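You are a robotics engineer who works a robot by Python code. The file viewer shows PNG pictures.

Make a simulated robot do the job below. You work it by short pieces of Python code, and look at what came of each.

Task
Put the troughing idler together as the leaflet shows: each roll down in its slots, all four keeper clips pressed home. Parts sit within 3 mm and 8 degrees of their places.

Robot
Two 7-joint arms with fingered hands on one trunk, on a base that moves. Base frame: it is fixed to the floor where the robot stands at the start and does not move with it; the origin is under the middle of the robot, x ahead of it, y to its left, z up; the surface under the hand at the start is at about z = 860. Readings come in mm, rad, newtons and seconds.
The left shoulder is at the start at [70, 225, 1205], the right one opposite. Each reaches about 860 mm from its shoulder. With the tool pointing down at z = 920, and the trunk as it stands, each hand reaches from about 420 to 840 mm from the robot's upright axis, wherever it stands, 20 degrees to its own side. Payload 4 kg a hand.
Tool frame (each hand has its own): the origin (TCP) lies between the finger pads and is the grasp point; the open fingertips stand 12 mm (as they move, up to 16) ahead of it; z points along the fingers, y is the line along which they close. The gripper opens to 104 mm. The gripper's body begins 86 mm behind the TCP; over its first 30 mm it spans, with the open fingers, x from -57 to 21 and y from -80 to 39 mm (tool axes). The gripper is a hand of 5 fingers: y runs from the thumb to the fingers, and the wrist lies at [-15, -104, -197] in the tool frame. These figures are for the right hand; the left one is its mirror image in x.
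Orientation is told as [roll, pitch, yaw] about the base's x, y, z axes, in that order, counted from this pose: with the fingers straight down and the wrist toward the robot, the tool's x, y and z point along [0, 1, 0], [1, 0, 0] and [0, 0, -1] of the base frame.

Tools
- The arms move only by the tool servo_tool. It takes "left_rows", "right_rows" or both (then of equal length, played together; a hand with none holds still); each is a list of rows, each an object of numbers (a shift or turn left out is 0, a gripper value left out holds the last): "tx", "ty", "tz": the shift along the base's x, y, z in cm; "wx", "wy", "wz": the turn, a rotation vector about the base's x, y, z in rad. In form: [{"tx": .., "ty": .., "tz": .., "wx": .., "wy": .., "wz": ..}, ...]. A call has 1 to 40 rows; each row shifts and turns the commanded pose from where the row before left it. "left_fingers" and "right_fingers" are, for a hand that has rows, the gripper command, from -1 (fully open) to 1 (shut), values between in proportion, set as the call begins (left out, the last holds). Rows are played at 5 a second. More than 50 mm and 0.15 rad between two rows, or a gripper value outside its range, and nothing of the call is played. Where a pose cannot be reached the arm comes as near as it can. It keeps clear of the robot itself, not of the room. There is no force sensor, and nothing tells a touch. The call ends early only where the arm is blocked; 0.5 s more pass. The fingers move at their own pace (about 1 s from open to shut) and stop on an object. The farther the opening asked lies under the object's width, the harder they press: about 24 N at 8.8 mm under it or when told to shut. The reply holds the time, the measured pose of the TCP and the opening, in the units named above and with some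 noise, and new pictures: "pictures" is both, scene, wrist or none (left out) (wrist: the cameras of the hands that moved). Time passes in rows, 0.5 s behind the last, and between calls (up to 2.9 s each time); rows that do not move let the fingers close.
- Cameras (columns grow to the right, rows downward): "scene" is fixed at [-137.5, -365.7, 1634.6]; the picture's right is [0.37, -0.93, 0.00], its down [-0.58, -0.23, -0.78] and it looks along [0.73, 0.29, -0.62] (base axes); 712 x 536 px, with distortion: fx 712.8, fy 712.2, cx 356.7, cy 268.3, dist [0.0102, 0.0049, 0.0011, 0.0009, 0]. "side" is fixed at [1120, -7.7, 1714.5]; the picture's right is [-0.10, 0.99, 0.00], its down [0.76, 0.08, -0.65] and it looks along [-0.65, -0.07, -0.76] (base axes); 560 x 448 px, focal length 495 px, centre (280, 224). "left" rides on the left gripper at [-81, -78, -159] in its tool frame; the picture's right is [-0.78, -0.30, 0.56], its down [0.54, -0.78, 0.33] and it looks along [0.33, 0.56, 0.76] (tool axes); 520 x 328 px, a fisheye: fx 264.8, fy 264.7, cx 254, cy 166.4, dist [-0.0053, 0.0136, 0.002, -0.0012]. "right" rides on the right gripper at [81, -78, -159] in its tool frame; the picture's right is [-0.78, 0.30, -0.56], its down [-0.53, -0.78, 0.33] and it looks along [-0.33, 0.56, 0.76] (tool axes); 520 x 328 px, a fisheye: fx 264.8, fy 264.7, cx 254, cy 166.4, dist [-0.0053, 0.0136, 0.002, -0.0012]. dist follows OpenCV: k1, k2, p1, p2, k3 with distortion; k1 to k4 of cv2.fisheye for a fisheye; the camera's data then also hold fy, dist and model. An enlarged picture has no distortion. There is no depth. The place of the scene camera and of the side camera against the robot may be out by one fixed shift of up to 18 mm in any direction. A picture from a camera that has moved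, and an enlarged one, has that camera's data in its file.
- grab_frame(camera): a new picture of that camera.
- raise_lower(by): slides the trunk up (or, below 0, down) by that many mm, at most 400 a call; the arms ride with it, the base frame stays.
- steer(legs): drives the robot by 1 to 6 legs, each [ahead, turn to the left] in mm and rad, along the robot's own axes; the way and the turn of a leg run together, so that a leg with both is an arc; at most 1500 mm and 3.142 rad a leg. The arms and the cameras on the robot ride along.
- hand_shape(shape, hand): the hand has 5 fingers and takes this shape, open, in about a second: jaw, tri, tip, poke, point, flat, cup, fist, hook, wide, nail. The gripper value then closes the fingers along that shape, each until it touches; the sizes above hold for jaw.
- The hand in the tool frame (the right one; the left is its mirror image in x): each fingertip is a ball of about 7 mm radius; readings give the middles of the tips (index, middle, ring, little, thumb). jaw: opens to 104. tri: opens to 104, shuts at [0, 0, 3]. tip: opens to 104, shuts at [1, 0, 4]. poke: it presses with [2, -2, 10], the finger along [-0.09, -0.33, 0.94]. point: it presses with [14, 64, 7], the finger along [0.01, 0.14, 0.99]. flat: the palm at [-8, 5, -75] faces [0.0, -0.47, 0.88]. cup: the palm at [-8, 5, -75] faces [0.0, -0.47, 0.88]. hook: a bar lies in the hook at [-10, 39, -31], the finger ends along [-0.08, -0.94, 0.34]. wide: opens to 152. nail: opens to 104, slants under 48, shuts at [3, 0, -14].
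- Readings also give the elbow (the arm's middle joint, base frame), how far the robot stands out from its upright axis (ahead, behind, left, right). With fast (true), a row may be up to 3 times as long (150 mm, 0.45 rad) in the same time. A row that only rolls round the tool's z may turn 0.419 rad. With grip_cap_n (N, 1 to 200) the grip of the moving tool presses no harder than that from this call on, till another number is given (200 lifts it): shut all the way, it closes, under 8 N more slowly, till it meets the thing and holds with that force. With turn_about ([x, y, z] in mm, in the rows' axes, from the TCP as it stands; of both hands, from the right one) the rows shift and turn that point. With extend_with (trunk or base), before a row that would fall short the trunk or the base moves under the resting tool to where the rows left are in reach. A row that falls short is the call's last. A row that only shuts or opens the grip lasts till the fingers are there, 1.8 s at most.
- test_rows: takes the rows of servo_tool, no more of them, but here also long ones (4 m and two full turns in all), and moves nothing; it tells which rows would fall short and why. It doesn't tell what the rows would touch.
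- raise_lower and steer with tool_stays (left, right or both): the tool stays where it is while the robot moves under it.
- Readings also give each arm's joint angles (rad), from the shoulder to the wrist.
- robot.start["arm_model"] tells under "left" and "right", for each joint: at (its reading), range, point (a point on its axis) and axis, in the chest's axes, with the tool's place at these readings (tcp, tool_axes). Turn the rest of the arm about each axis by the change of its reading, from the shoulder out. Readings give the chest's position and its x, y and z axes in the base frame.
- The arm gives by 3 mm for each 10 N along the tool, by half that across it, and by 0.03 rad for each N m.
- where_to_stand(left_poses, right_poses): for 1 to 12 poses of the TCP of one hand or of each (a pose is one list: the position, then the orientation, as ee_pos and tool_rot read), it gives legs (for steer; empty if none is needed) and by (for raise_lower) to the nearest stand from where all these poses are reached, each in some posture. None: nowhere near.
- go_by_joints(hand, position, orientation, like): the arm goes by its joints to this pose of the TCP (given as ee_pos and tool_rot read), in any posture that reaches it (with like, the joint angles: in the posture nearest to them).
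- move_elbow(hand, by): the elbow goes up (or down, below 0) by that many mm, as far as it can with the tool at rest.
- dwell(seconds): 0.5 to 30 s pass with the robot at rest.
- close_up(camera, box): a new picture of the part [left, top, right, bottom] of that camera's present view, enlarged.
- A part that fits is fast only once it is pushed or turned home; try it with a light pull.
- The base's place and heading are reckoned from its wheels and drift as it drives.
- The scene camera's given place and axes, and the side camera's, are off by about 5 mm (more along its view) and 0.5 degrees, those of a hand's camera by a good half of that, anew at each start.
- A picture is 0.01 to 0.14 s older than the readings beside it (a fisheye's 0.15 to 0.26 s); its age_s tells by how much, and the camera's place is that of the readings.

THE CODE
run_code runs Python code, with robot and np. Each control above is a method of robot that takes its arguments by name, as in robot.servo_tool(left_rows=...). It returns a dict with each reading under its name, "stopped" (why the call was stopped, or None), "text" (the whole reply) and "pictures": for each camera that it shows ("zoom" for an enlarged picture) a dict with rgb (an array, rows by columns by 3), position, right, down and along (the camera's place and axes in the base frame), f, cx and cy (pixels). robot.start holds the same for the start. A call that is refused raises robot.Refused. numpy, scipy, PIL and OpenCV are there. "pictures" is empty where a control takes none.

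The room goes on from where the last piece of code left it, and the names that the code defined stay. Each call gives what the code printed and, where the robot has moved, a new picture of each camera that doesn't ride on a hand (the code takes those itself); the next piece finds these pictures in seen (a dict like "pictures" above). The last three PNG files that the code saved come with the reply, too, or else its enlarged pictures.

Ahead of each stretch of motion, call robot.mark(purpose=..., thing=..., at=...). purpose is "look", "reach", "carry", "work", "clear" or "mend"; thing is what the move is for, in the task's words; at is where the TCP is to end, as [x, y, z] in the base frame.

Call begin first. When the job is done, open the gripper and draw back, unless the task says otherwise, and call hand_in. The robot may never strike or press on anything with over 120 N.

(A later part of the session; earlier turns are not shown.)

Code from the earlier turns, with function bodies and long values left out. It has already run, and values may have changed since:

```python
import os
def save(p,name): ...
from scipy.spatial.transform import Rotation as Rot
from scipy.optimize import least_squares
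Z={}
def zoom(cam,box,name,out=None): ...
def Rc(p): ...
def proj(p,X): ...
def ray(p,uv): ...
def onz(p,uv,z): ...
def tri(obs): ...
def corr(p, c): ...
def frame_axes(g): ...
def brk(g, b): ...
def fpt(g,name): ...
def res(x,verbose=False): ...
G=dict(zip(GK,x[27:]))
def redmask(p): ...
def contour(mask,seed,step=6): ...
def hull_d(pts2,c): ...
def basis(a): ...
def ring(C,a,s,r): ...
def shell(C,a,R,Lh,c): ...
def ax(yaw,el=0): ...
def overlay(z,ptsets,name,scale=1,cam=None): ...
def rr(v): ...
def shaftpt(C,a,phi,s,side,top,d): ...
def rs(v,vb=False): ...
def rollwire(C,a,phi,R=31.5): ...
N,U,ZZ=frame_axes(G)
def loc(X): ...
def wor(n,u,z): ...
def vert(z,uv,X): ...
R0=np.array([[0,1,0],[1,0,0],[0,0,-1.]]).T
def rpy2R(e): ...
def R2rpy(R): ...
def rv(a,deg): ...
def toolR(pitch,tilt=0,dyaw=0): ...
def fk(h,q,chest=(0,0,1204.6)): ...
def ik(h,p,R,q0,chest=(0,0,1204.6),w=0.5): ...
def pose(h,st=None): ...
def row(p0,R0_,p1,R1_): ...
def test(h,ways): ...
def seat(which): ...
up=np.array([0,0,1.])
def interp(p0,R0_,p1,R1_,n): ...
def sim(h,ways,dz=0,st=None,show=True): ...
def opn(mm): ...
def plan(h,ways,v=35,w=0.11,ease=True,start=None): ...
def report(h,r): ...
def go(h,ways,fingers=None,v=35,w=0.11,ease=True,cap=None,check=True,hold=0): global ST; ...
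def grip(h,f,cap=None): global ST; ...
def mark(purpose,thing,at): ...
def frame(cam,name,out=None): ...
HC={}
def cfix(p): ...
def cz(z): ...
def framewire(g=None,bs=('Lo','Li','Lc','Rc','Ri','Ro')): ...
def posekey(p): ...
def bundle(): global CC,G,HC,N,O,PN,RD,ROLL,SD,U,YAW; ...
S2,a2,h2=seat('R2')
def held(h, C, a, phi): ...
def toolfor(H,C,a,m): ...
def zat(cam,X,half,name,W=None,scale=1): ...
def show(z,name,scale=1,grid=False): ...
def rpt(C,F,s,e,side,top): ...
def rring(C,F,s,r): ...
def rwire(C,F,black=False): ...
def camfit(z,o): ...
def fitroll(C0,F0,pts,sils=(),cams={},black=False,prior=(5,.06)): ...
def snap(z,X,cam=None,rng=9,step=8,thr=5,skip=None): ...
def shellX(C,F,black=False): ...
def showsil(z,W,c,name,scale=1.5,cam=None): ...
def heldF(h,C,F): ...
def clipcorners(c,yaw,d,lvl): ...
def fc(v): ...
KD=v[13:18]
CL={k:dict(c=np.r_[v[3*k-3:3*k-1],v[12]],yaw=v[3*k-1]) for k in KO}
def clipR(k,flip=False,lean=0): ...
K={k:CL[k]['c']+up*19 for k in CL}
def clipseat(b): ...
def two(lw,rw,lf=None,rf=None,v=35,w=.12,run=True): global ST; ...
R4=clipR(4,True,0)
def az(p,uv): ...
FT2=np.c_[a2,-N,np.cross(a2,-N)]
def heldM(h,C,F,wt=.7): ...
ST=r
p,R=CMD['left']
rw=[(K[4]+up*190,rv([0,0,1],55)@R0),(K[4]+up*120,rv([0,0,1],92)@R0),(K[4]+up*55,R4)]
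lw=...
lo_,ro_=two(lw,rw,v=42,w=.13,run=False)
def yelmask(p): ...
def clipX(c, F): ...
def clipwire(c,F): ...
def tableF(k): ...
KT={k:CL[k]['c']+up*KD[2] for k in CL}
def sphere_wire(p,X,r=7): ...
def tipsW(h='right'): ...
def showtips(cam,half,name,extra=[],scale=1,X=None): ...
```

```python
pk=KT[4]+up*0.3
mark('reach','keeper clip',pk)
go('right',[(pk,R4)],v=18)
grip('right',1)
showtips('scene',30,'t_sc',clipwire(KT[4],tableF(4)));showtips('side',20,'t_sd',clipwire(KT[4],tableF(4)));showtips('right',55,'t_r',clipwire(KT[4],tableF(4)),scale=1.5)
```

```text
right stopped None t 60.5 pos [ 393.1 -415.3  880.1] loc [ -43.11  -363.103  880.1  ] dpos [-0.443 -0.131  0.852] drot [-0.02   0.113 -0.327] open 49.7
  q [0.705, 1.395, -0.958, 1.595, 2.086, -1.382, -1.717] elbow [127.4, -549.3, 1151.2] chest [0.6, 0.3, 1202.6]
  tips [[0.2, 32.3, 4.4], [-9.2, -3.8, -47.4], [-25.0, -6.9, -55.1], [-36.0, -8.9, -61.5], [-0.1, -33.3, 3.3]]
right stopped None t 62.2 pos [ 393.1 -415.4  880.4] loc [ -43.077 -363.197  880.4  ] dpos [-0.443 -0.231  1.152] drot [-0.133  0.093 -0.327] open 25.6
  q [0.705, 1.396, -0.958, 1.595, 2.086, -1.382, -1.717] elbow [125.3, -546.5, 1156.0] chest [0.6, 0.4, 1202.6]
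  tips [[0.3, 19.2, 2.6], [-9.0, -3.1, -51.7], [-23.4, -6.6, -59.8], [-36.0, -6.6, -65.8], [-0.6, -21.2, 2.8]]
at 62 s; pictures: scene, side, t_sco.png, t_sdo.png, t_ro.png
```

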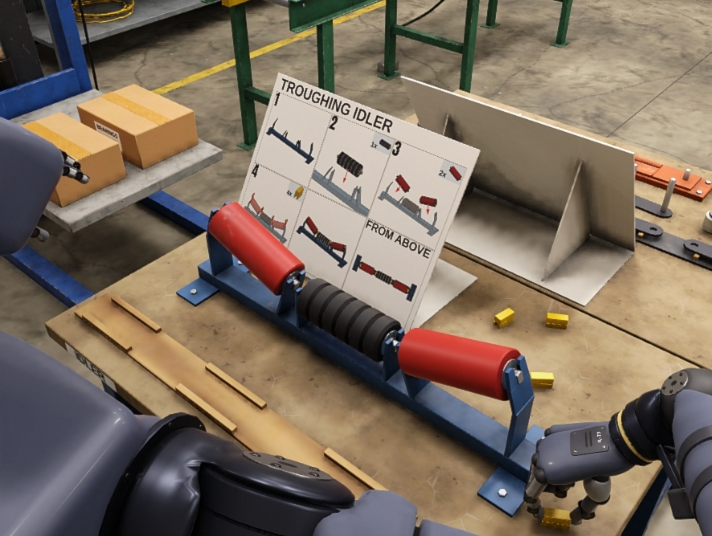

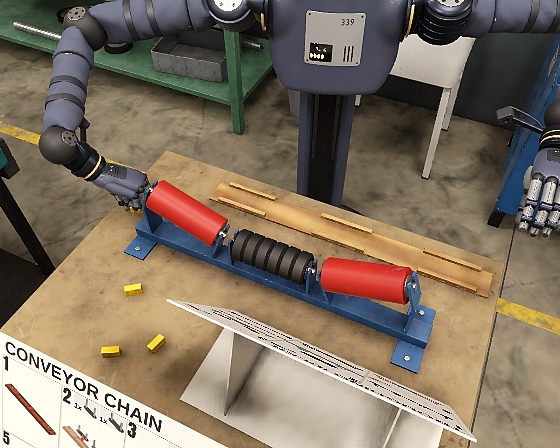

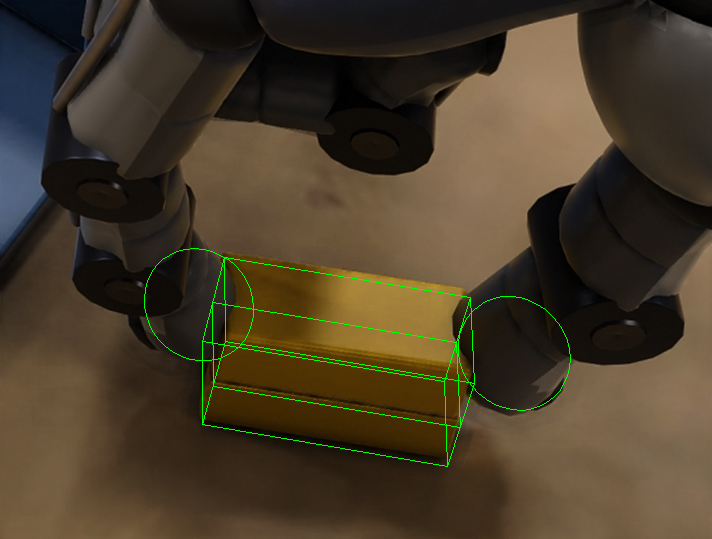

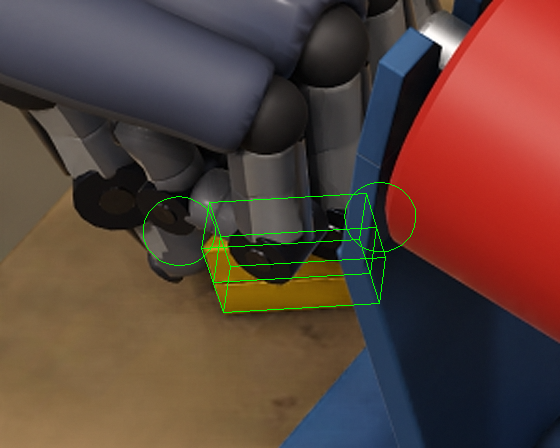

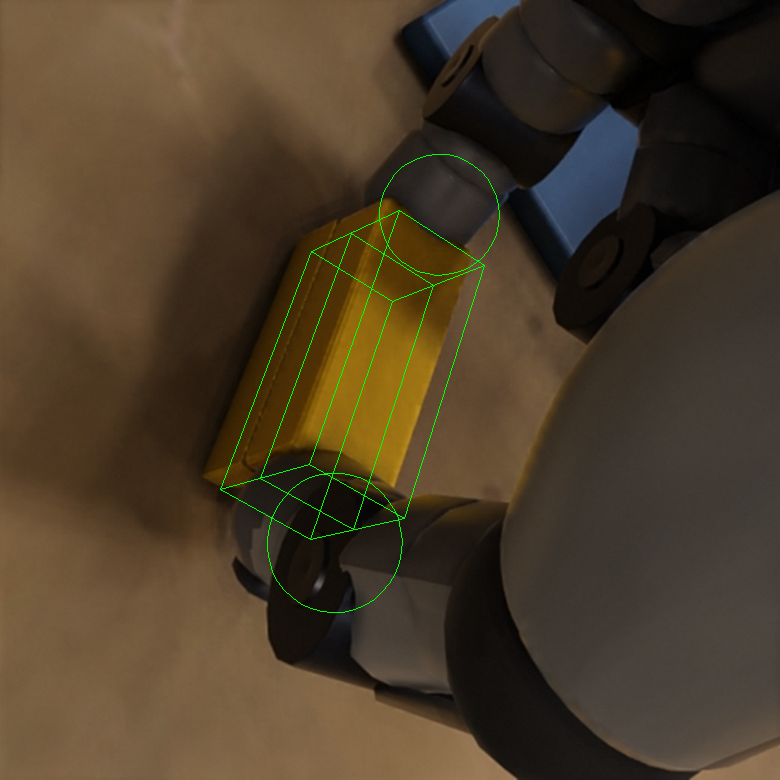

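```python
def bframe(b):
    T,a,n,h=brk(G,b); return T,np.c_[n,a,h]   # long axis, cross axis, up
def cliptool(H,c,F): R=F@H[1].T; return c-R@H[0],R
HEAD=KD[2]-KD[3]
F4=tableF(4)@np.diag([-1,-1,1.])
HK=heldM('right',KT[4],F4)
T,FK=bframe('Ro'); hov=T+FK[:,2]*(KD[2]+7)-FK[:,1]*2.0
pt,Rt=cliptool(HK,hov,FK)
ways=[(pk+up*60,R4),(wor(-40,-355,1020),rv([0,0,1],62)@R0),(wor(-15,-300,1085),toolR(0,-10,25)),(pt+FK[:,2]*28,Rt),(pt,Rt)]
rows,out=plan('right',ways,35,.13); print(len(rows),robot.test_rows(right_rows=rows)['text'])
for p_,R_ in out[::2]: print(loc(p_).round(),'lit',loc(p_+R_@[-40,20,-30]).round(),'cam',loc(p_+R_@[81,-78,-159]).round())
mark('carry','keeper clip',pt)
go('right',ways,v=35,w=.13)
W=framewire(bs=['Ro'])+clipwire(hov,FK)
zat('scene',T+FK[:,2]*12,24,'c_sc');zat('side',T+FK[:,2]*12,18,'c_sd');zat('right',T+FK[:,2]*14,42,'c_r')
```

```text
24 every row is in reach
right fingertips at the last pose, as now bent (base frame): [[488.0, -329.0, 1050.0], [470.0, -312.0, 1105.0], [463.0, -322.0, 1117.0], [460.0, -330.0, 1127.0], [450.0, -316.0, 1050.0]]
[ -43. -363.  891.] lit [ -18. -326.  921.] cam [ -75. -471. 1050.]
[ -43. -363.  941.] lit [ -18. -326.  971.] cam [ -75. -471. 1100.]
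[ -42. -362.  975.] lit [ -13. -328. 1005.] cam [ -88. -464. 1134.]
[ -41. -359. 1000.] lit [  -4. -335. 1030.] cam [-113. -445. 1159.]
[ -40. -355. 1021.] lit [   3. -341. 1051.] cam [-132. -419. 1180.]
[ -37. -348. 1040.] lit [   7. -344. 1071.] cam [-143. -389. 1199.]
[ -32. -338. 1060.] lit [  11. -343. 1091.] cam [-148. -351. 1215.]
[ -25. -324. 1075.] lit [  15. -337. 1109.] cam [-147. -306. 1226.]
[ -18. -308. 1084.] lit [  17. -328. 1119.] cam [-138. -258. 1229.]
[ -11. -285. 1085.] lit [  18. -310. 1123.] cam [-119. -200. 1223.]
[  -2. -249. 1082.] lit [  20. -276. 1123.] cam [ -87. -127. 1207.]
[  -0. -245. 1065.] lit [  20. -272. 1107.] cam [ -78. -114. 1186.]
right stopped None t 67.5 pos [ 472.7 -322.2 1052.3] loc [   1.24  -248.924 1052.3  ] dpos [1.53  0.302 0.103] drot [ 0.054 -0.08   0.052] open 24.2
  q [1.463, 1.073, -1.302, 2.21, 0.904, -1.911, 1.161] elbow [246.5, -507.8, 1187.3] chest [0.8, 0.5, 1203.0]
  tips [[-0.5, 18.7, 3.6], [-8.1, -2.1, -58.2], [-25.2, -4.7, -64.9], [-36.9, -5.7, -69.9], [-0.8, -21.2, 2.2]]
at 68 s; pictures: scene, side, c_sc.png, c_sd.png, c_r.png
```

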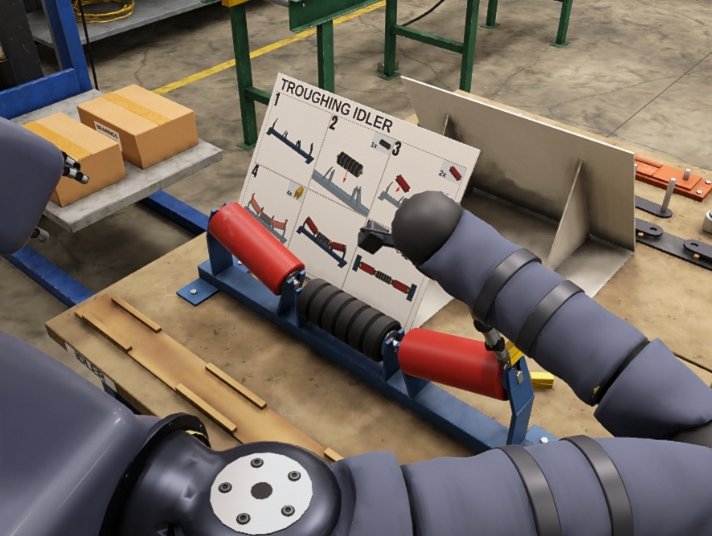

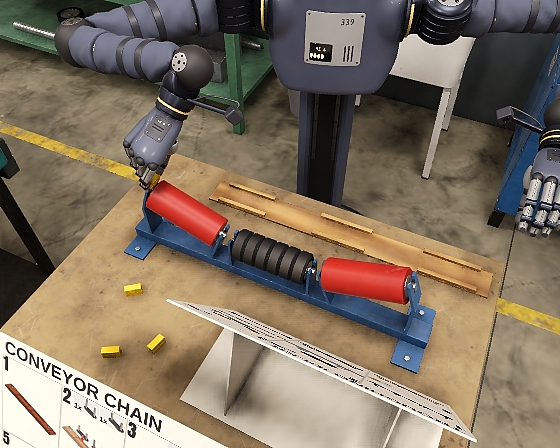

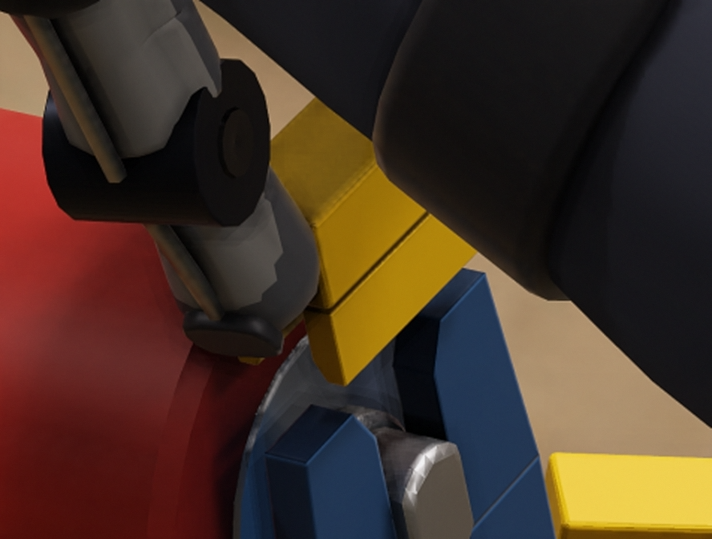

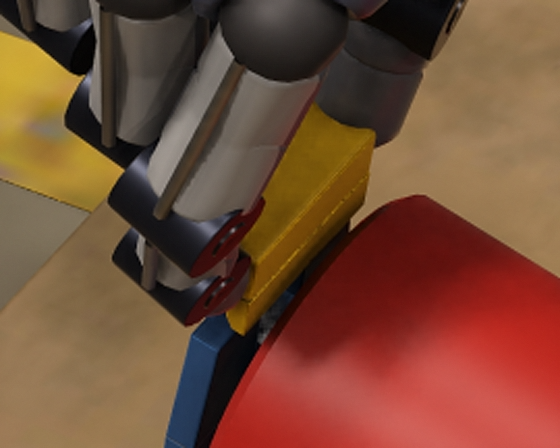

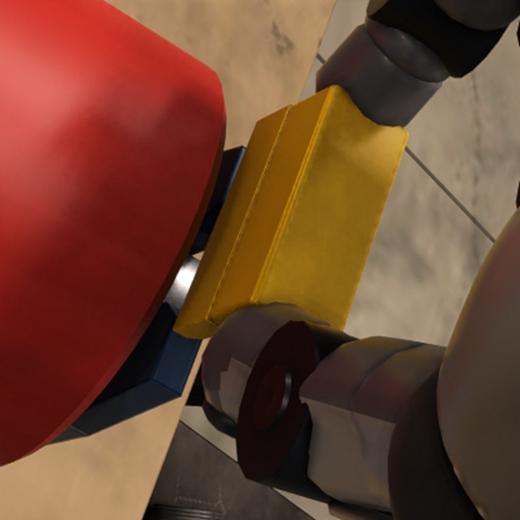

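```python
def cpt(c,F,i,j,l): return c+F[:,0]*i*KD[0]/2+F[:,1]*j*KD[1]/2-F[:,2]*{'t':0,'m':HEAD,'b':KD[2]}[l]
def fitclip(c0,F0,pts,refs={},b=None,prior=(4,.08)):
    zs=sorted({o[0] for o in pts}); hz=[z for z in zs if Z[z]['cam'] in HC]; base={z:cz(z) for z in zs}
    def un(v):
        cs=dict(base)
        for i,z in enumerate(hz): cs[z]=corr(base[z],v[6+6*i:12+6*i])
        return c0+v[:3],Rot.from_rotvec(v[3:6]).as_matrix()@F0,cs
    def f(v):
        c,F,cs=un(v); r=[]
        for z,i,j,l,uv in pts: r+=list((proj(cs[z],cpt(c,F,i,j,l))[0]-uv)/2.5)
        for z,o in refs.items(): r+=list(((proj(cs[z],[fpt(G,n) for n in o])-np.array(list(o.values())))/2.).ravel())
        for i in range(len(hz)): r+=list(v[6+6*i:9+6*i]/2)+list(v[9+6*i:12+6*i]/.004)
        return np.r_[r,v[:3]/prior[0],v[3:6]/prior[1]]
    s=least_squares(f,np.zeros(6+6*len(hz)),x_scale='jac',loss='soft_l1'); c,F,cs=un(s.x)
    print('cost',round(s.cost,1),len(s.fun),'max',np.abs(s.fun).max().round(1),'shift(n,a,h)',F0.T@s.x[:3],'turn(n,a,h)',np.degrees(F0.T@s.x[3:6]),'camoff',s.x[6:9])
    if b:
        T,FK=bframe(b)
        print(' leg-bottom line vs bracket tips (n,a,h):',[FK.T@(c+F[:,0]*i*KD[0]/2-F[:,2]*KD[2]-T) for i in(-1,1)],' top',FK.T@(c-T))
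    return c,F,cs
pts=[('c_sc',-1,-1,'t',(315,228)),('c_sc',-1,-1,'m',(329,312)),('c_sc',-1,-1,'b',(343,387)),('c_sc',1,-1,'b',(477,255)),('c_sc',1,1,'t',(316,97)),
('c_sd',-1,1,'t',(375,131)),('c_sd',-1,1,'m',(368,175)),('c_sd',1,1,'t',(252,254)),('c_sd',1,1,'m',(249,302)),('c_sd',1,1,'b',(244,335)),
('c_r',1,1,'t',(334,85)),('c_r',1,1,'m',(289,106)),('c_r',1,1,'b',(257,122)),('c_r',-1,1,'b',(173,329)),('c_r',-1,1,'m',(208,318)),('c_r',1,-1,'t',(409,131))]
cm,Fc,cs=fitclip(hov,FK,pts,{'c_r':dict(Ro_f_to_r=(245,146),Ro_n_to_r=(183,395),Ro_n_to_l=(152,381))},'Ro')
W=framewire(bs=['Ro'])+clipwire(cm,Fc)
overlay('c_sc',W,'a.png');overlay('c_sd',W,'b.png',1.3);overlay('c_r',W+rwire(S2,FT2),'c.png',1.5,cam=cs['c_r'])
```

```text
cost 91.9 50 max 23.7 shift(n,a,h) [2.005 1.48  0.74 ] turn(n,a,h) [ 0.504  2.226 -0.808] camoff [ 0.161 -1.55  -2.748]
 leg-bottom line vs bracket tips (n,a,h): [array([-14.56 ,  -0.124,   8.371]), array([17.071, -0.565,  7.139])]  top [ 2.005 -0.52  27.074]
at 68 s; pictures: a.png, b.png, c.png
```

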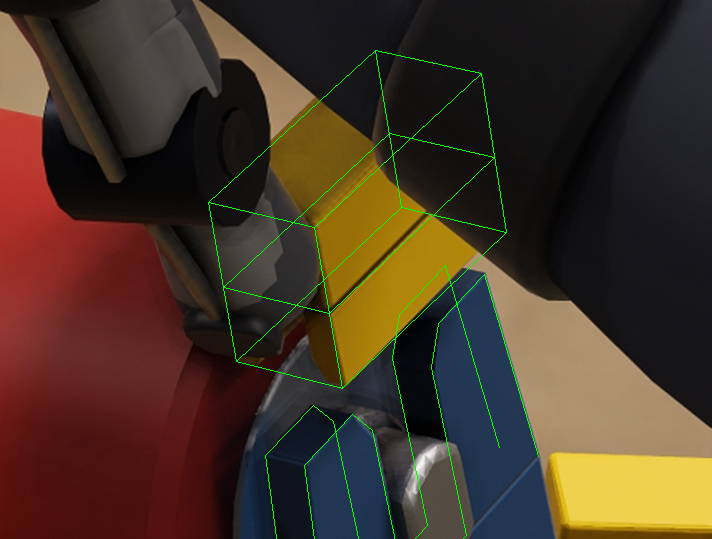

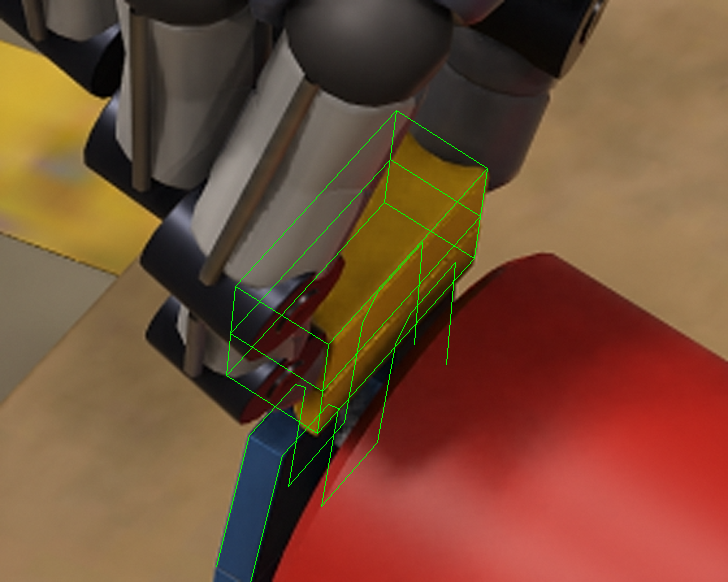

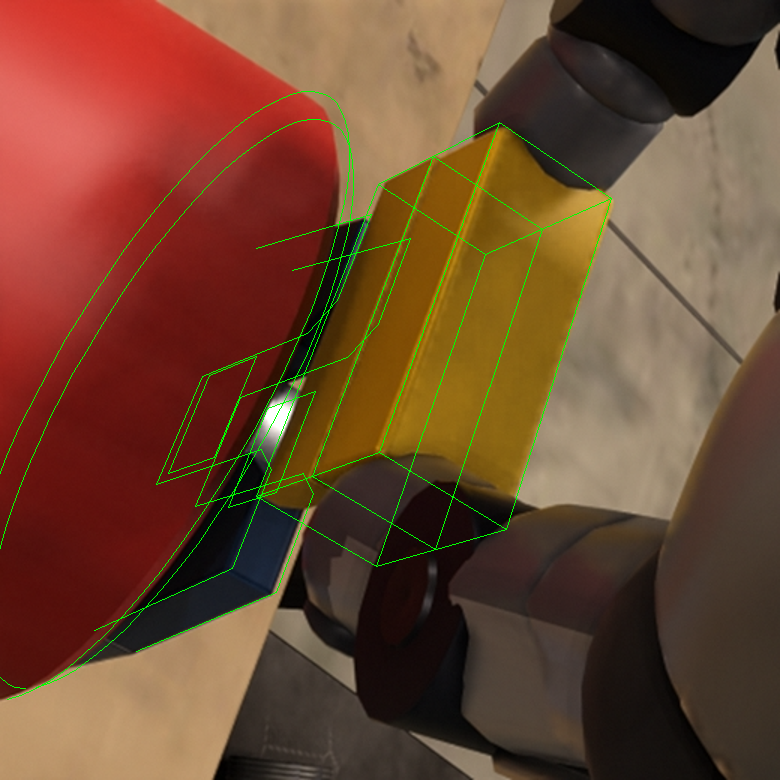

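```python
def fitclip(c0,F0,pts,refs={},b=None,prior=(4,.08)):
    # i==0: the pixel lies on the long edge (j,l)
    zs=sorted({o[0] for o in pts}); hz=[z for z in zs if Z[z]['cam'] in HC]; base={z:cz(z) for z in zs}
    def un(v):
        cs=dict(base)
        for i,z in enumerate(hz): cs[z]=corr(base[z],v[6+6*i:12+6*i])
        return c0+v[:3],Rot.from_rotvec(v[3:6]).as_matrix()@F0,cs
    def f(v,vb=False):
        c,F,cs=un(v); r=[]
        for z,i,j,l,uv in pts:
            if i: e=list((proj(cs[z],cpt(c,F,i,j,l))[0]-uv)/2.5)
            else:
                A,B=proj(cs[z],[cpt(c,F,-1,j,l),cpt(c,F,1,j,l)]); d=(B-A)/np.linalg.norm(B-A); q=np.array(uv)-A; e=[(d[0]*q[1]-d[1]*q[0])/2.]
            r+=e
            if vb and np.abs(e).max()>2: print('  big',z,i,j,l,np.round(e,1))
        for z,o in refs.items():
            e=((proj(cs[z],[fpt(G,n) for n in o])-np.array(list(o.values())))/2.); r+=list(e.ravel())
            if vb and np.abs(e).max()>2: print('  bigref',z,e.round(1))
        for i in range(len(hz)): r+=list(v[6+6*i:9+6*i]/2)+list(v[9+6*i:12+6*i]/.004)
        return np.r_[r,v[:3]/prior[0],v[3:6]/prior[1]]
    s=least_squares(f,np.zeros(6+6*len(hz)),x_scale='jac',loss='soft_l1'); c,F,cs=un(s.x); f(s.x,True)
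    print('cost',round(s.cost,1),len(s.fun),'shift(n,a,h)',F0.T@s.x[:3],'turn(n,a,h)',np.degrees(F0.T@s.x[3:6]),'camoff',s.x[6:9])
    if b:
        T,FK=bframe(b)
        print(' leg-bottom line vs bracket tips (n,a,h):',[FK.T@(c+F[:,0]*i*KD[0]/2-F[:,2]*KD[2]-T) for i in(-1,1)],' top',FK.T@(c-T))
    return c,F,cs
pts=[('c_sc',-1,-1,'t',(315,228)),('c_sc',-1,-1,'m',(329,312)),('c_sc',-1,-1,'b',(343,387)),('c_sc',0,-1,'b',(477,255)),('c_sc',0,1,'t',(316,97)),('c_sc',0,-1,'m',(428,214)),
('c_sd',-1,1,'t',(375,131)),('c_sd',-1,1,'m',(368,175)),('c_sd',0,1,'t',(252,254)),('c_sd',1,1,'m',(249,302)),('c_sd',1,1,'b',(244,335)),
('c_r',1,1,'t',(334,85)),('c_r',1,1,'m',(289,106)),('c_r',1,1,'b',(257,122)),('c_r',-1,1,'b',(173,329)),('c_r',-1,1,'m',(208,318)),('c_r',1,-1,'t',(409,131))]
cm,Fc,cs=fitclip(hov,FK,pts,{'c_r':dict(Ro_f_to_l=(245,146),Ro_n_to_r=(183,395),Ro_n_to_l=(152,381))},'Ro')
```

```text
big c_sd -1 1 m [ 0.3 -2.8]
  big c_sd 0 1 t [2.9]
cost 9.5 48 shift(n,a,h) [2.094 1.52  1.139] turn(n,a,h) [ 0.733  0.683 -0.955] camoff [ 0.123  0.033 -0.888]
 leg-bottom line vs bracket tips (n,a,h): [array([-13.96 ,   0.031,   8.333]), array([17.691, -0.494,  7.952])]  top [ 2.094 -0.48  27.474]
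at 68 s; pictures: none, as the robot has not moved
```

```python
HK=heldM('right',cm,Fc,.6)
def cat(b,gap,H=None,da=0,dn=0):
    # tool pose with the clip's leg bottoms 'gap' mm over the prong tips
    T,FK=bframe(b); return cliptool(H or HK,T+FK[:,2]*(KD[2]+gap)+FK[:,1]*da+FK[:,0]*dn,FK)
mark('work','keeper clip',cat('Ro',-9)[0])
go('right',[cat('Ro',4),cat('Ro',-4)],v=2.5,w=.015,ease=False)
cn=T+FK[:,2]*(KD[2]-4); W=framewire(bs=['Ro'])+clipwire(cn,FK)
zat('scene',T+FK[:,2]*5,22,'c_sc',W);zat('side',T+FK[:,2]*5,16,'c_sd',W);zat('right',T+FK[:,2]*5,42,'c_r')
```

```text
right stopped None t 68.9 pos [ 468.3 -324.2 1043.4] loc [  -2.252 -252.266 1043.4  ] dpos [-0.594  0.937  2.715] drot [-0.109 -0.182 -0.05 ] open 24.3
  q [1.44, 1.091, -1.312, 2.234, 0.874, -1.895, 1.154] elbow [239.1, -507.4, 1185.5] chest [0.6, 0.1, 1202.7]
  tips [[-0.5, 18.7, 3.6], [-8.1, -2.1, -58.2], [-25.2, -4.7, -64.9], [-36.9, -5.7, -69.9], [-2.6, -21.3, 1.9]]
at 69 s; pictures: scene, side, c_sco.png, c_sdo.png, c_r.png
```

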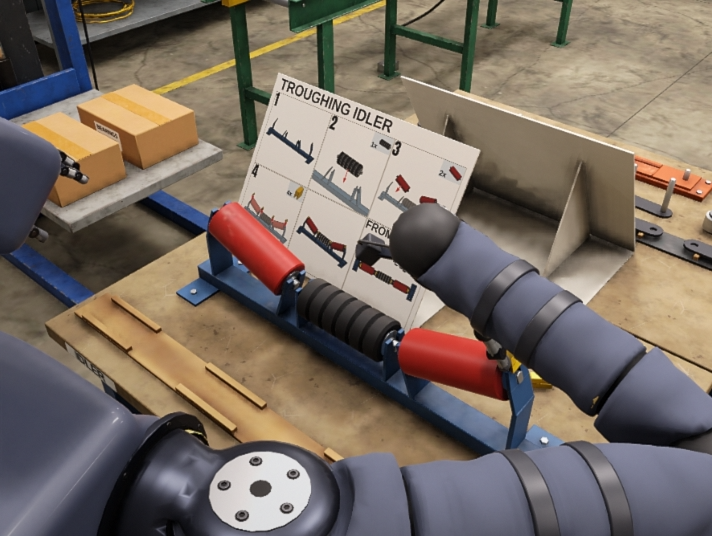

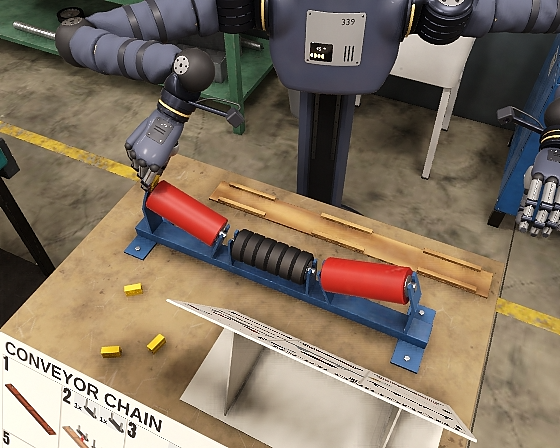

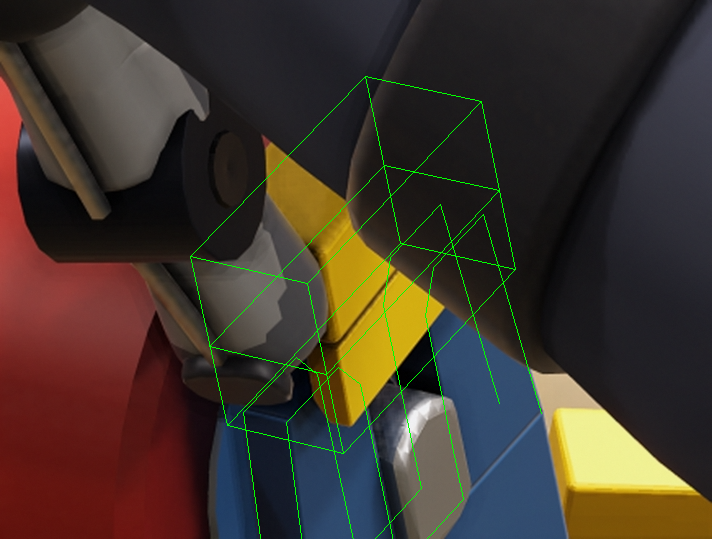

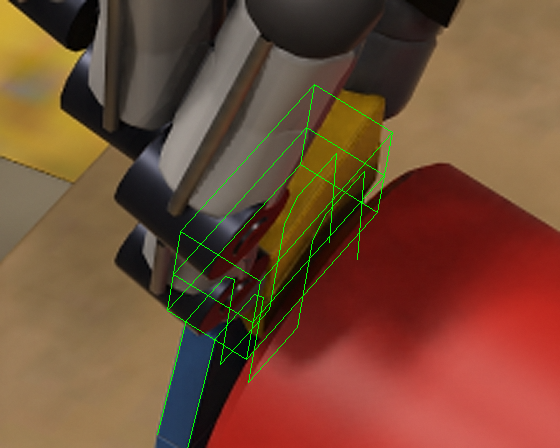

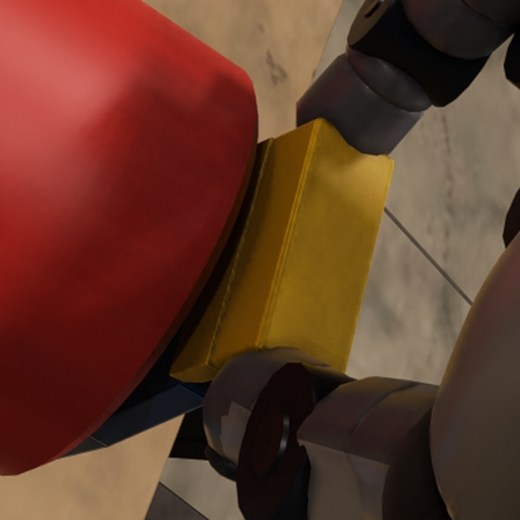

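```python
zat('scene',T+FK[:,2]*5,16,'c_sc');zat('side',T+FK[:,2]*5,12,'c_sd');zat('left',T+FK[:,2]*5,14,'c_l')
```

```text
Traceback (most recent call last):
  File "code64", line 2, in <module>
    zat('scene',T+FK[:,2]*5,16,'c_sc');zat('side',T+FK[:,2]*5,12,'c_sd');zat('left',T+FK[:,2]*5,14,'c_l')
                                                                         ~~~^^^^^^^^^^^^^^^^^^^^^^^^^^^^^
  File "code25", line 6, in zat
    zoom(cam,box,name)
    ~~~~^^^^^^^^^^^^^^
  File "code6", line 9, in zoom
    r=robot.close_up(camera=cam,box=[float(b) for b in box]); p=r['pictures']['zoom']; p['cam']=cam; Z[name]=p
Refused: 551.6429302214424 is not a number from 0 to 520
at 69 s; pictures: c_sc.png, c_sd.png
```

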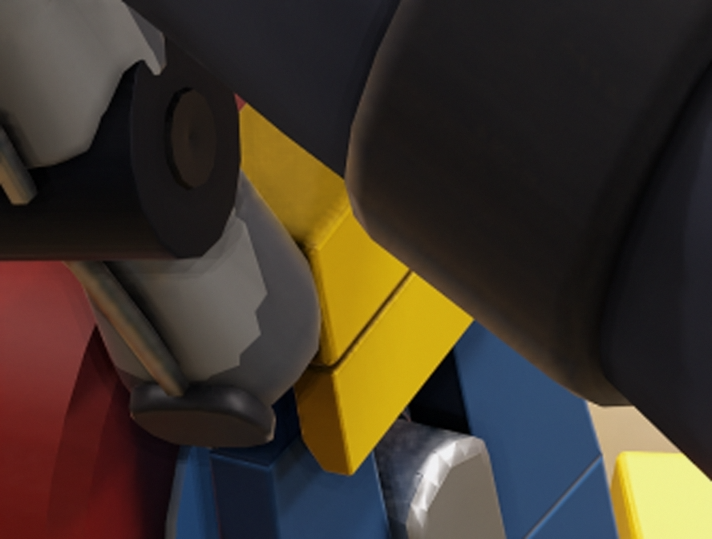

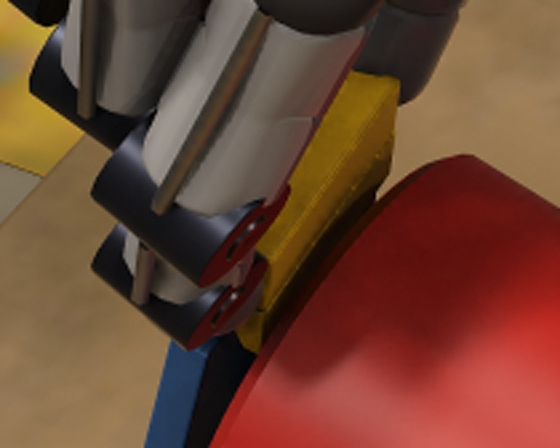

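```python
pts=[('c_sc',-1,-1,'t',(311,250)),('c_sc',-1,-1,'m',(332,371)),('c_sc',-1,-1,'b',(351,477)),('c_sc',0,-1,'b',(474,320)),('c_sc',0,-1,'m',(411,271)),('c_sc',0,1,'t',(246,103)),
('c_sd',-1,1,'t',(398,79)),('c_sd',-1,1,'m',(392,138)),('c_sd',1,1,'b',(257,353)),('c_sd',1,1,'m',(264,314)),
('c_r',1,1,'t',(320,118)),('c_r',1,1,'m',(273,139)),('c_r',-1,1,'b',(169,374)),('c_r',-1,1,'m',(207,365)),('c_r',1,-1,'t',(394,158)),('c_r',-1,1,'t',(259,348)),('c_r',0,-1,'t',(346,370))]
cm,Fc,cs=fitclip(cn,FK,pts,{'c_r':dict(Ro_n_to_r=(203,404),Ro_n_to_l=(176,389))},'Ro')
W=framewire(bs=['Ro'])+clipwire(cm,Fc)
overlay('c_sc',W,'a.png');overlay('c_sd',W,'b.png',1.3);overlay('c_r',W+rwire(S2,FT2),'c.png',1.5,cam=cs['c_r'])
```

```text
big c_sd -1 1 m [ 0.9 -3. ]
  bigref c_r [[ 2.1  0.3]
 [ 0.8 -0.9]]
cost 11.7 46 shift(n,a,h) [-0.805 -1.216  4.03 ] turn(n,a,h) [1.716 0.697 4.797] camoff [ 1.79  -0.685 -0.637]
 leg-bottom line vs bracket tips (n,a,h): [array([-16.836,  -1.974,   0.213]), array([14.708,  0.678, -0.132])]  top [-0.805 -1.216 19.365]
at 69 s; pictures: a.png, b.png, c.png
```

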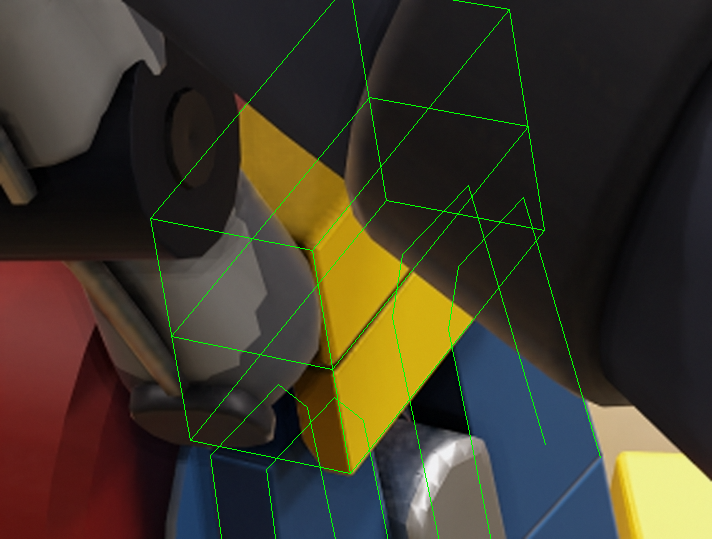

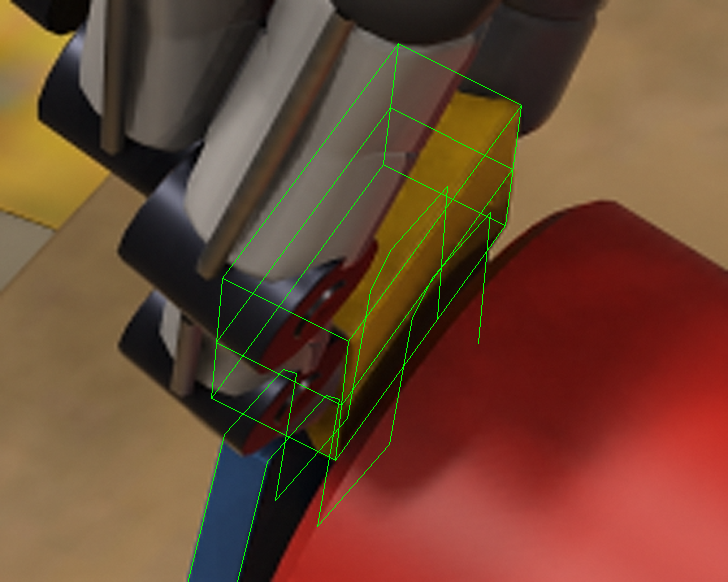

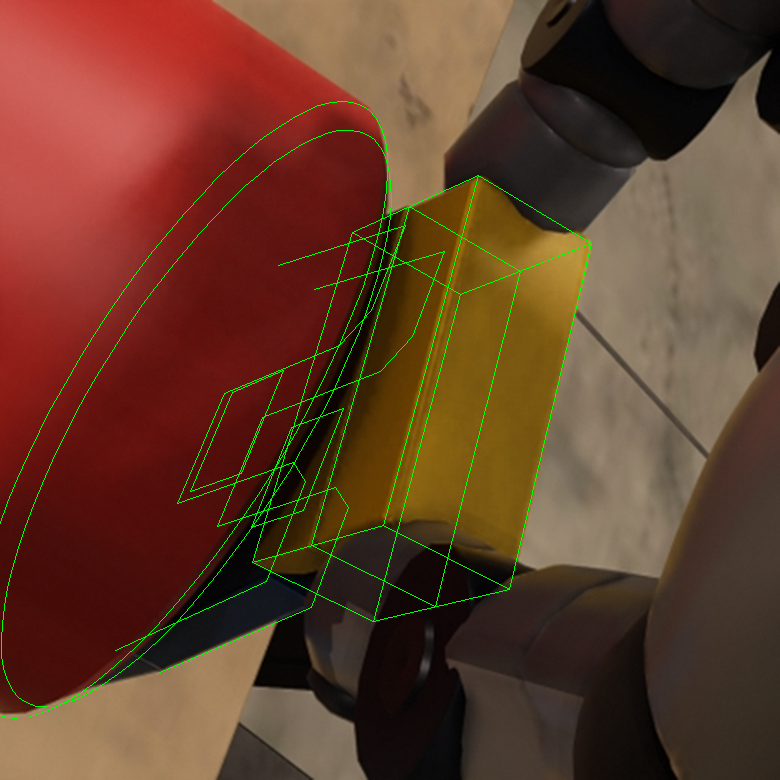

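```python
mark('mend','keeper clip',cat('Ro',2)[0])
go('right',[cat('Ro',2)],v=3,ease=False,hold=1)
cn=T+FK[:,2]*(KD[2]+2)
zat('scene',T+FK[:,2]*8,16,'c_sc');zat('side',T+FK[:,2]*8,12,'c_sd');zat('right',T+FK[:,2]*8,42,'c_r')
```

```text
right stopped None t 69.8 pos [ 469.6 -322.8 1046.5] loc [  -1.488 -250.515 1046.5  ] dpos [0.029 0.404 0.175] drot [-0.127 -0.055  0.064] open 24.2
  q [1.447, 1.084, -1.307, 2.232, 0.885, -1.908, 1.154] elbow [241.0, -507.8, 1186.0] chest [0.7, 0.3, 1202.7]
  tips [[-0.5, 18.7, 3.6], [-8.1, -2.1, -58.2], [-25.2, -4.7, -64.9], [-36.9, -5.7, -69.9], [2.3, -20.9, 3.2]]
at 70 s; pictures: scene, side, c_sc.png, c_sd.png, c_r.png
```

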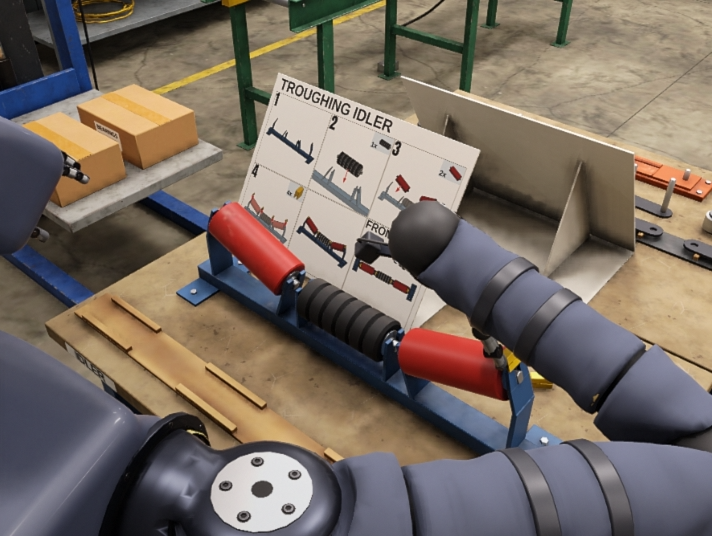

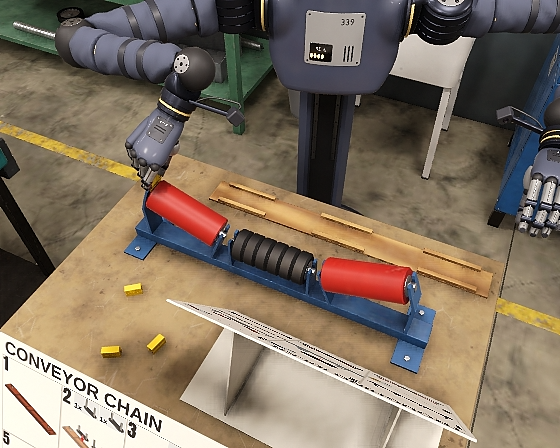

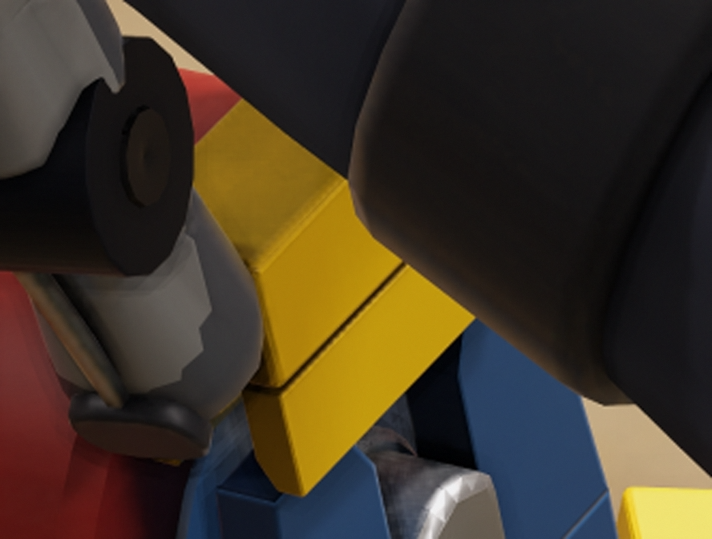

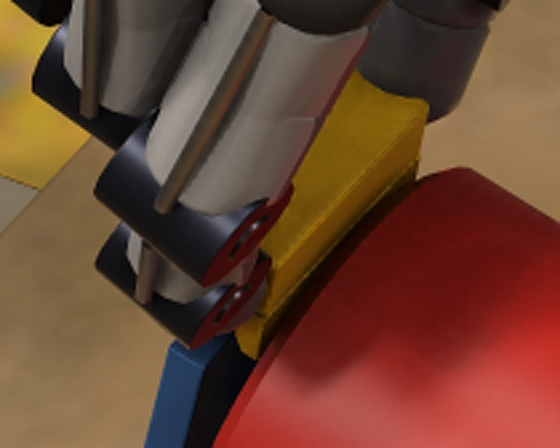

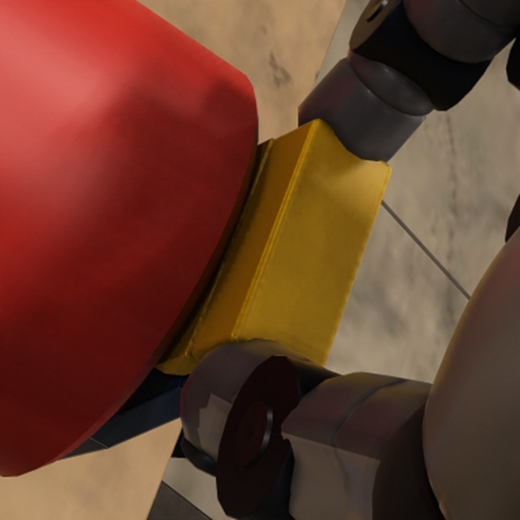

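```python
pts=[('c_sc',-1,-1,'t',(256,272)),('c_sc',-1,-1,'m',(279,391)),('c_sc',-1,-1,'b',(302,497)),('c_sc',0,-1,'b',(474,317)),('c_sc',0,-1,'m',(404,263)),('c_sc',0,1,'t',(242,99)),('c_sc',0,1,'t',(197,143)),('c_sc',0,-1,'t',(346,180)),
('c_sd',-1,1,'t',(428,102)),('c_sd',1,1,'b',(255,361)),('c_sd',1,1,'m',(266,318)),('c_sd',0,-1,'t',(358,70)),
('c_r',1,1,'t',(318,118)),('c_r',1,1,'m',(273,139)),('c_r',-1,1,'m',(186,358)),('c_r',1,-1,'t',(391,163)),('c_r',-1,1,'t',(234,340)),('c_r',0,-1,'t',(326,365))]
cm,Fc,cs=fitclip(cn,FK,pts,{'c_r':dict(Ro_n_to_r=(203,404))} if 0 else {},'Ro')
W=framewire(bs=['Ro'])+clipwire(cm,Fc)
overlay('c_sc',W,'a.png');overlay('c_sd',W,'b.png',1.3);overlay('c_r',W+rwire(S2,FT2),'c.png',1.5,cam=cs['c_r'])
```

```text
big c_sd 0 -1 t [-14.6]
  big c_r 1 -1 t [0.6 2.8]
cost 19.9 41 shift(n,a,h) [-1.963  1.196 -0.602] turn(n,a,h) [ 0.003  0.147 -0.556] camoff [ 1.534  0.06  -1.87 ]
 leg-bottom line vs bracket tips (n,a,h): [array([-17.84 ,   1.351,   1.439]), array([13.816,  1.043,  1.358])]  top [-1.963  1.196 20.733]
at 70 s; pictures: a.png, b.png, c.png
```

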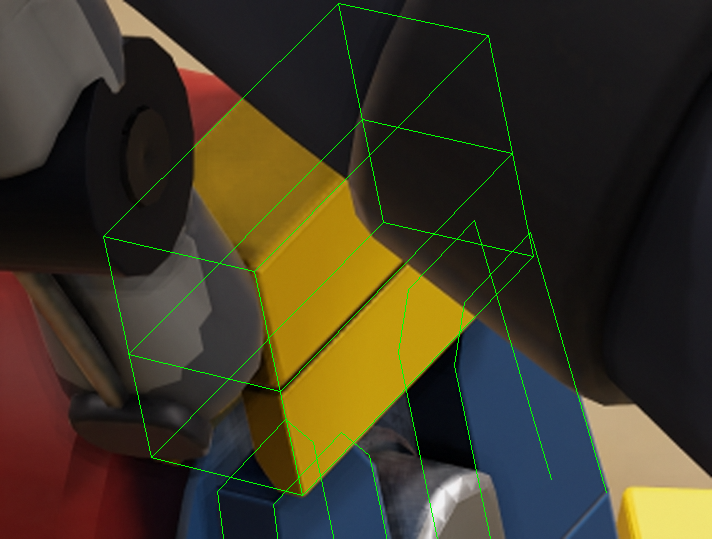

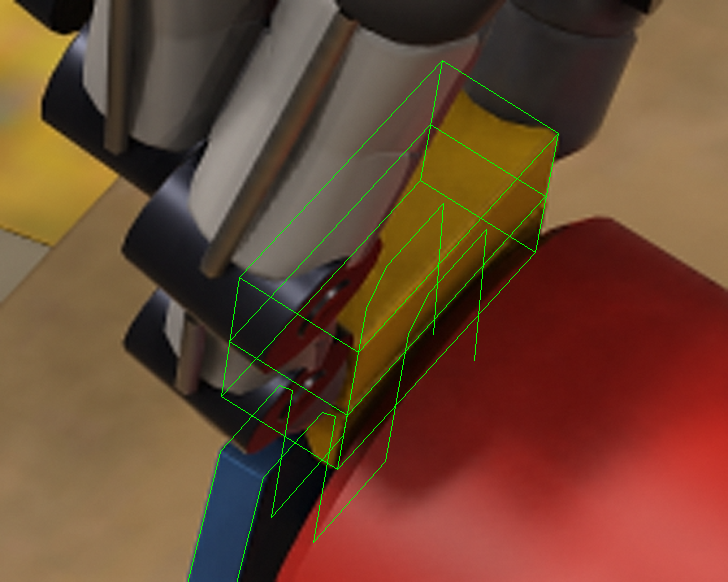

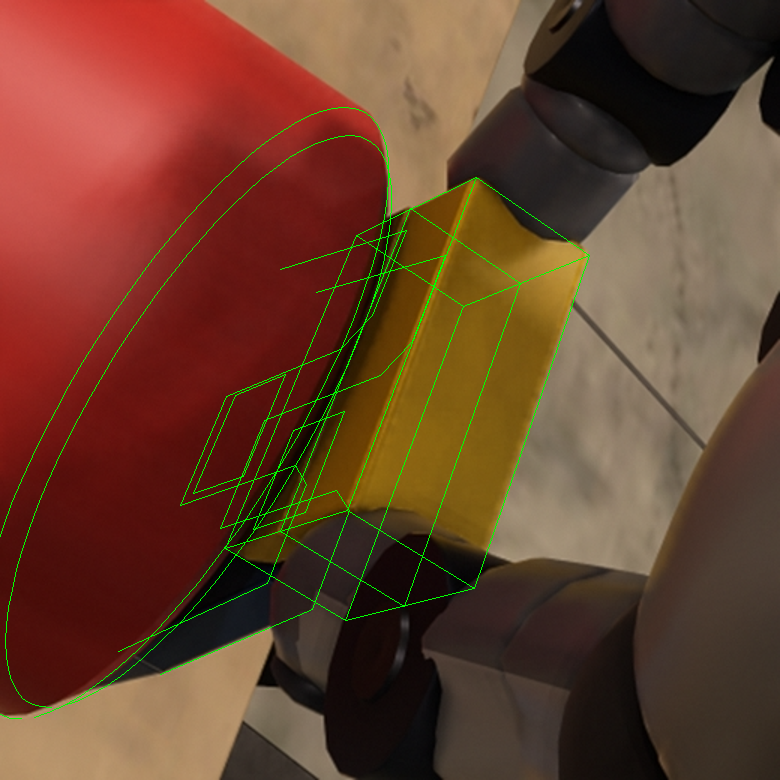

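```python
HK=heldM('right',cm,Fc,.5)
mark('work','keeper clip',cat('Ro',-9)[0])
go('right',[cat('Ro',1.4),cat('Ro',1.0),cat('Ro',-2)],v=1.2,w=.01,ease=False)
cn=T+FK[:,2]*(KD[2]-2); W=framewire(bs=['Ro'])+clipwire(cn,FK)
zat('scene',T+FK[:,2]*5,16,'c_sc',W);zat('side',T+FK[:,2]*5,12,'c_sd',W);zat('right',T+FK[:,2]*5,42,'c_r')
```

```text
right stopped None t 71.0 pos [ 469.6 -325.3 1044.5] loc [  -0.661 -252.874 1044.5  ] dpos [-1.099  0.506  0.874] drot [-0.052 -0.014 -0.05 ] open 24.2
  q [1.44, 1.093, -1.309, 2.231, 0.876, -1.89, 1.141] elbow [239.2, -511.3, 1185.6] chest [0.6, 0.3, 1202.7]
  tips [[-0.5, 18.7, 3.6], [-8.1, -2.1, -58.2], [-25.2, -4.7, -64.9], [-36.9, -5.7, -69.9], [2.3, -20.9, 3.2]]
at 71 s; pictures: scene, side, c_sco.png, c_sdo.png, c_r.png
```

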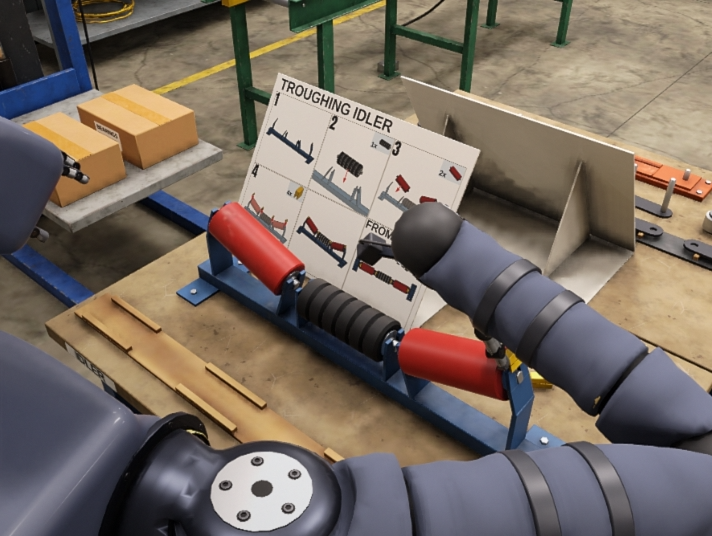

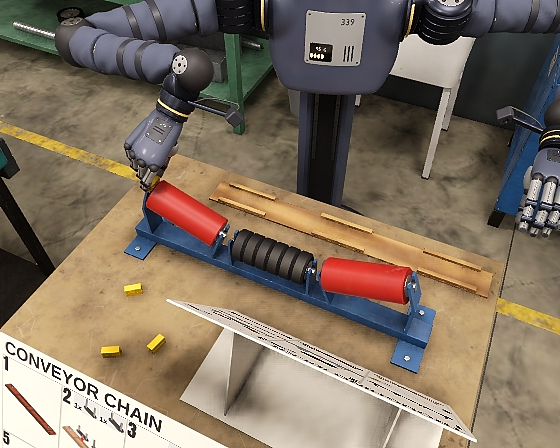

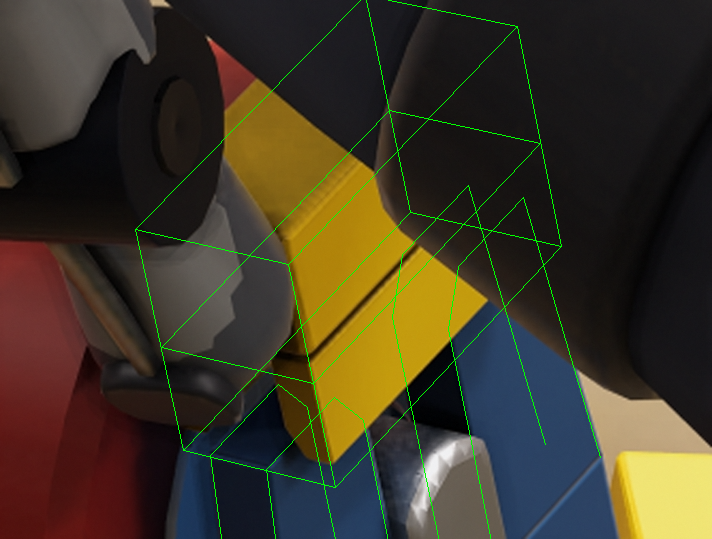

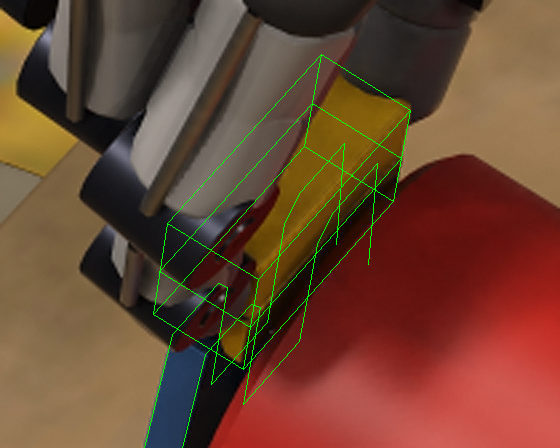

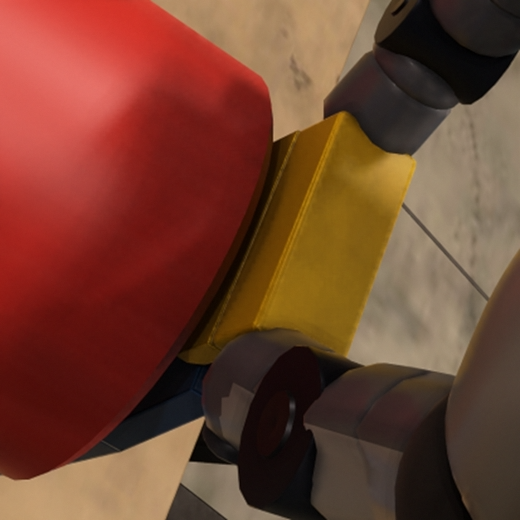

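```python
show('c_sc','a.png');show('c_sd','b.png')
```

```text
at 71 s; pictures: a.png, b.png
```

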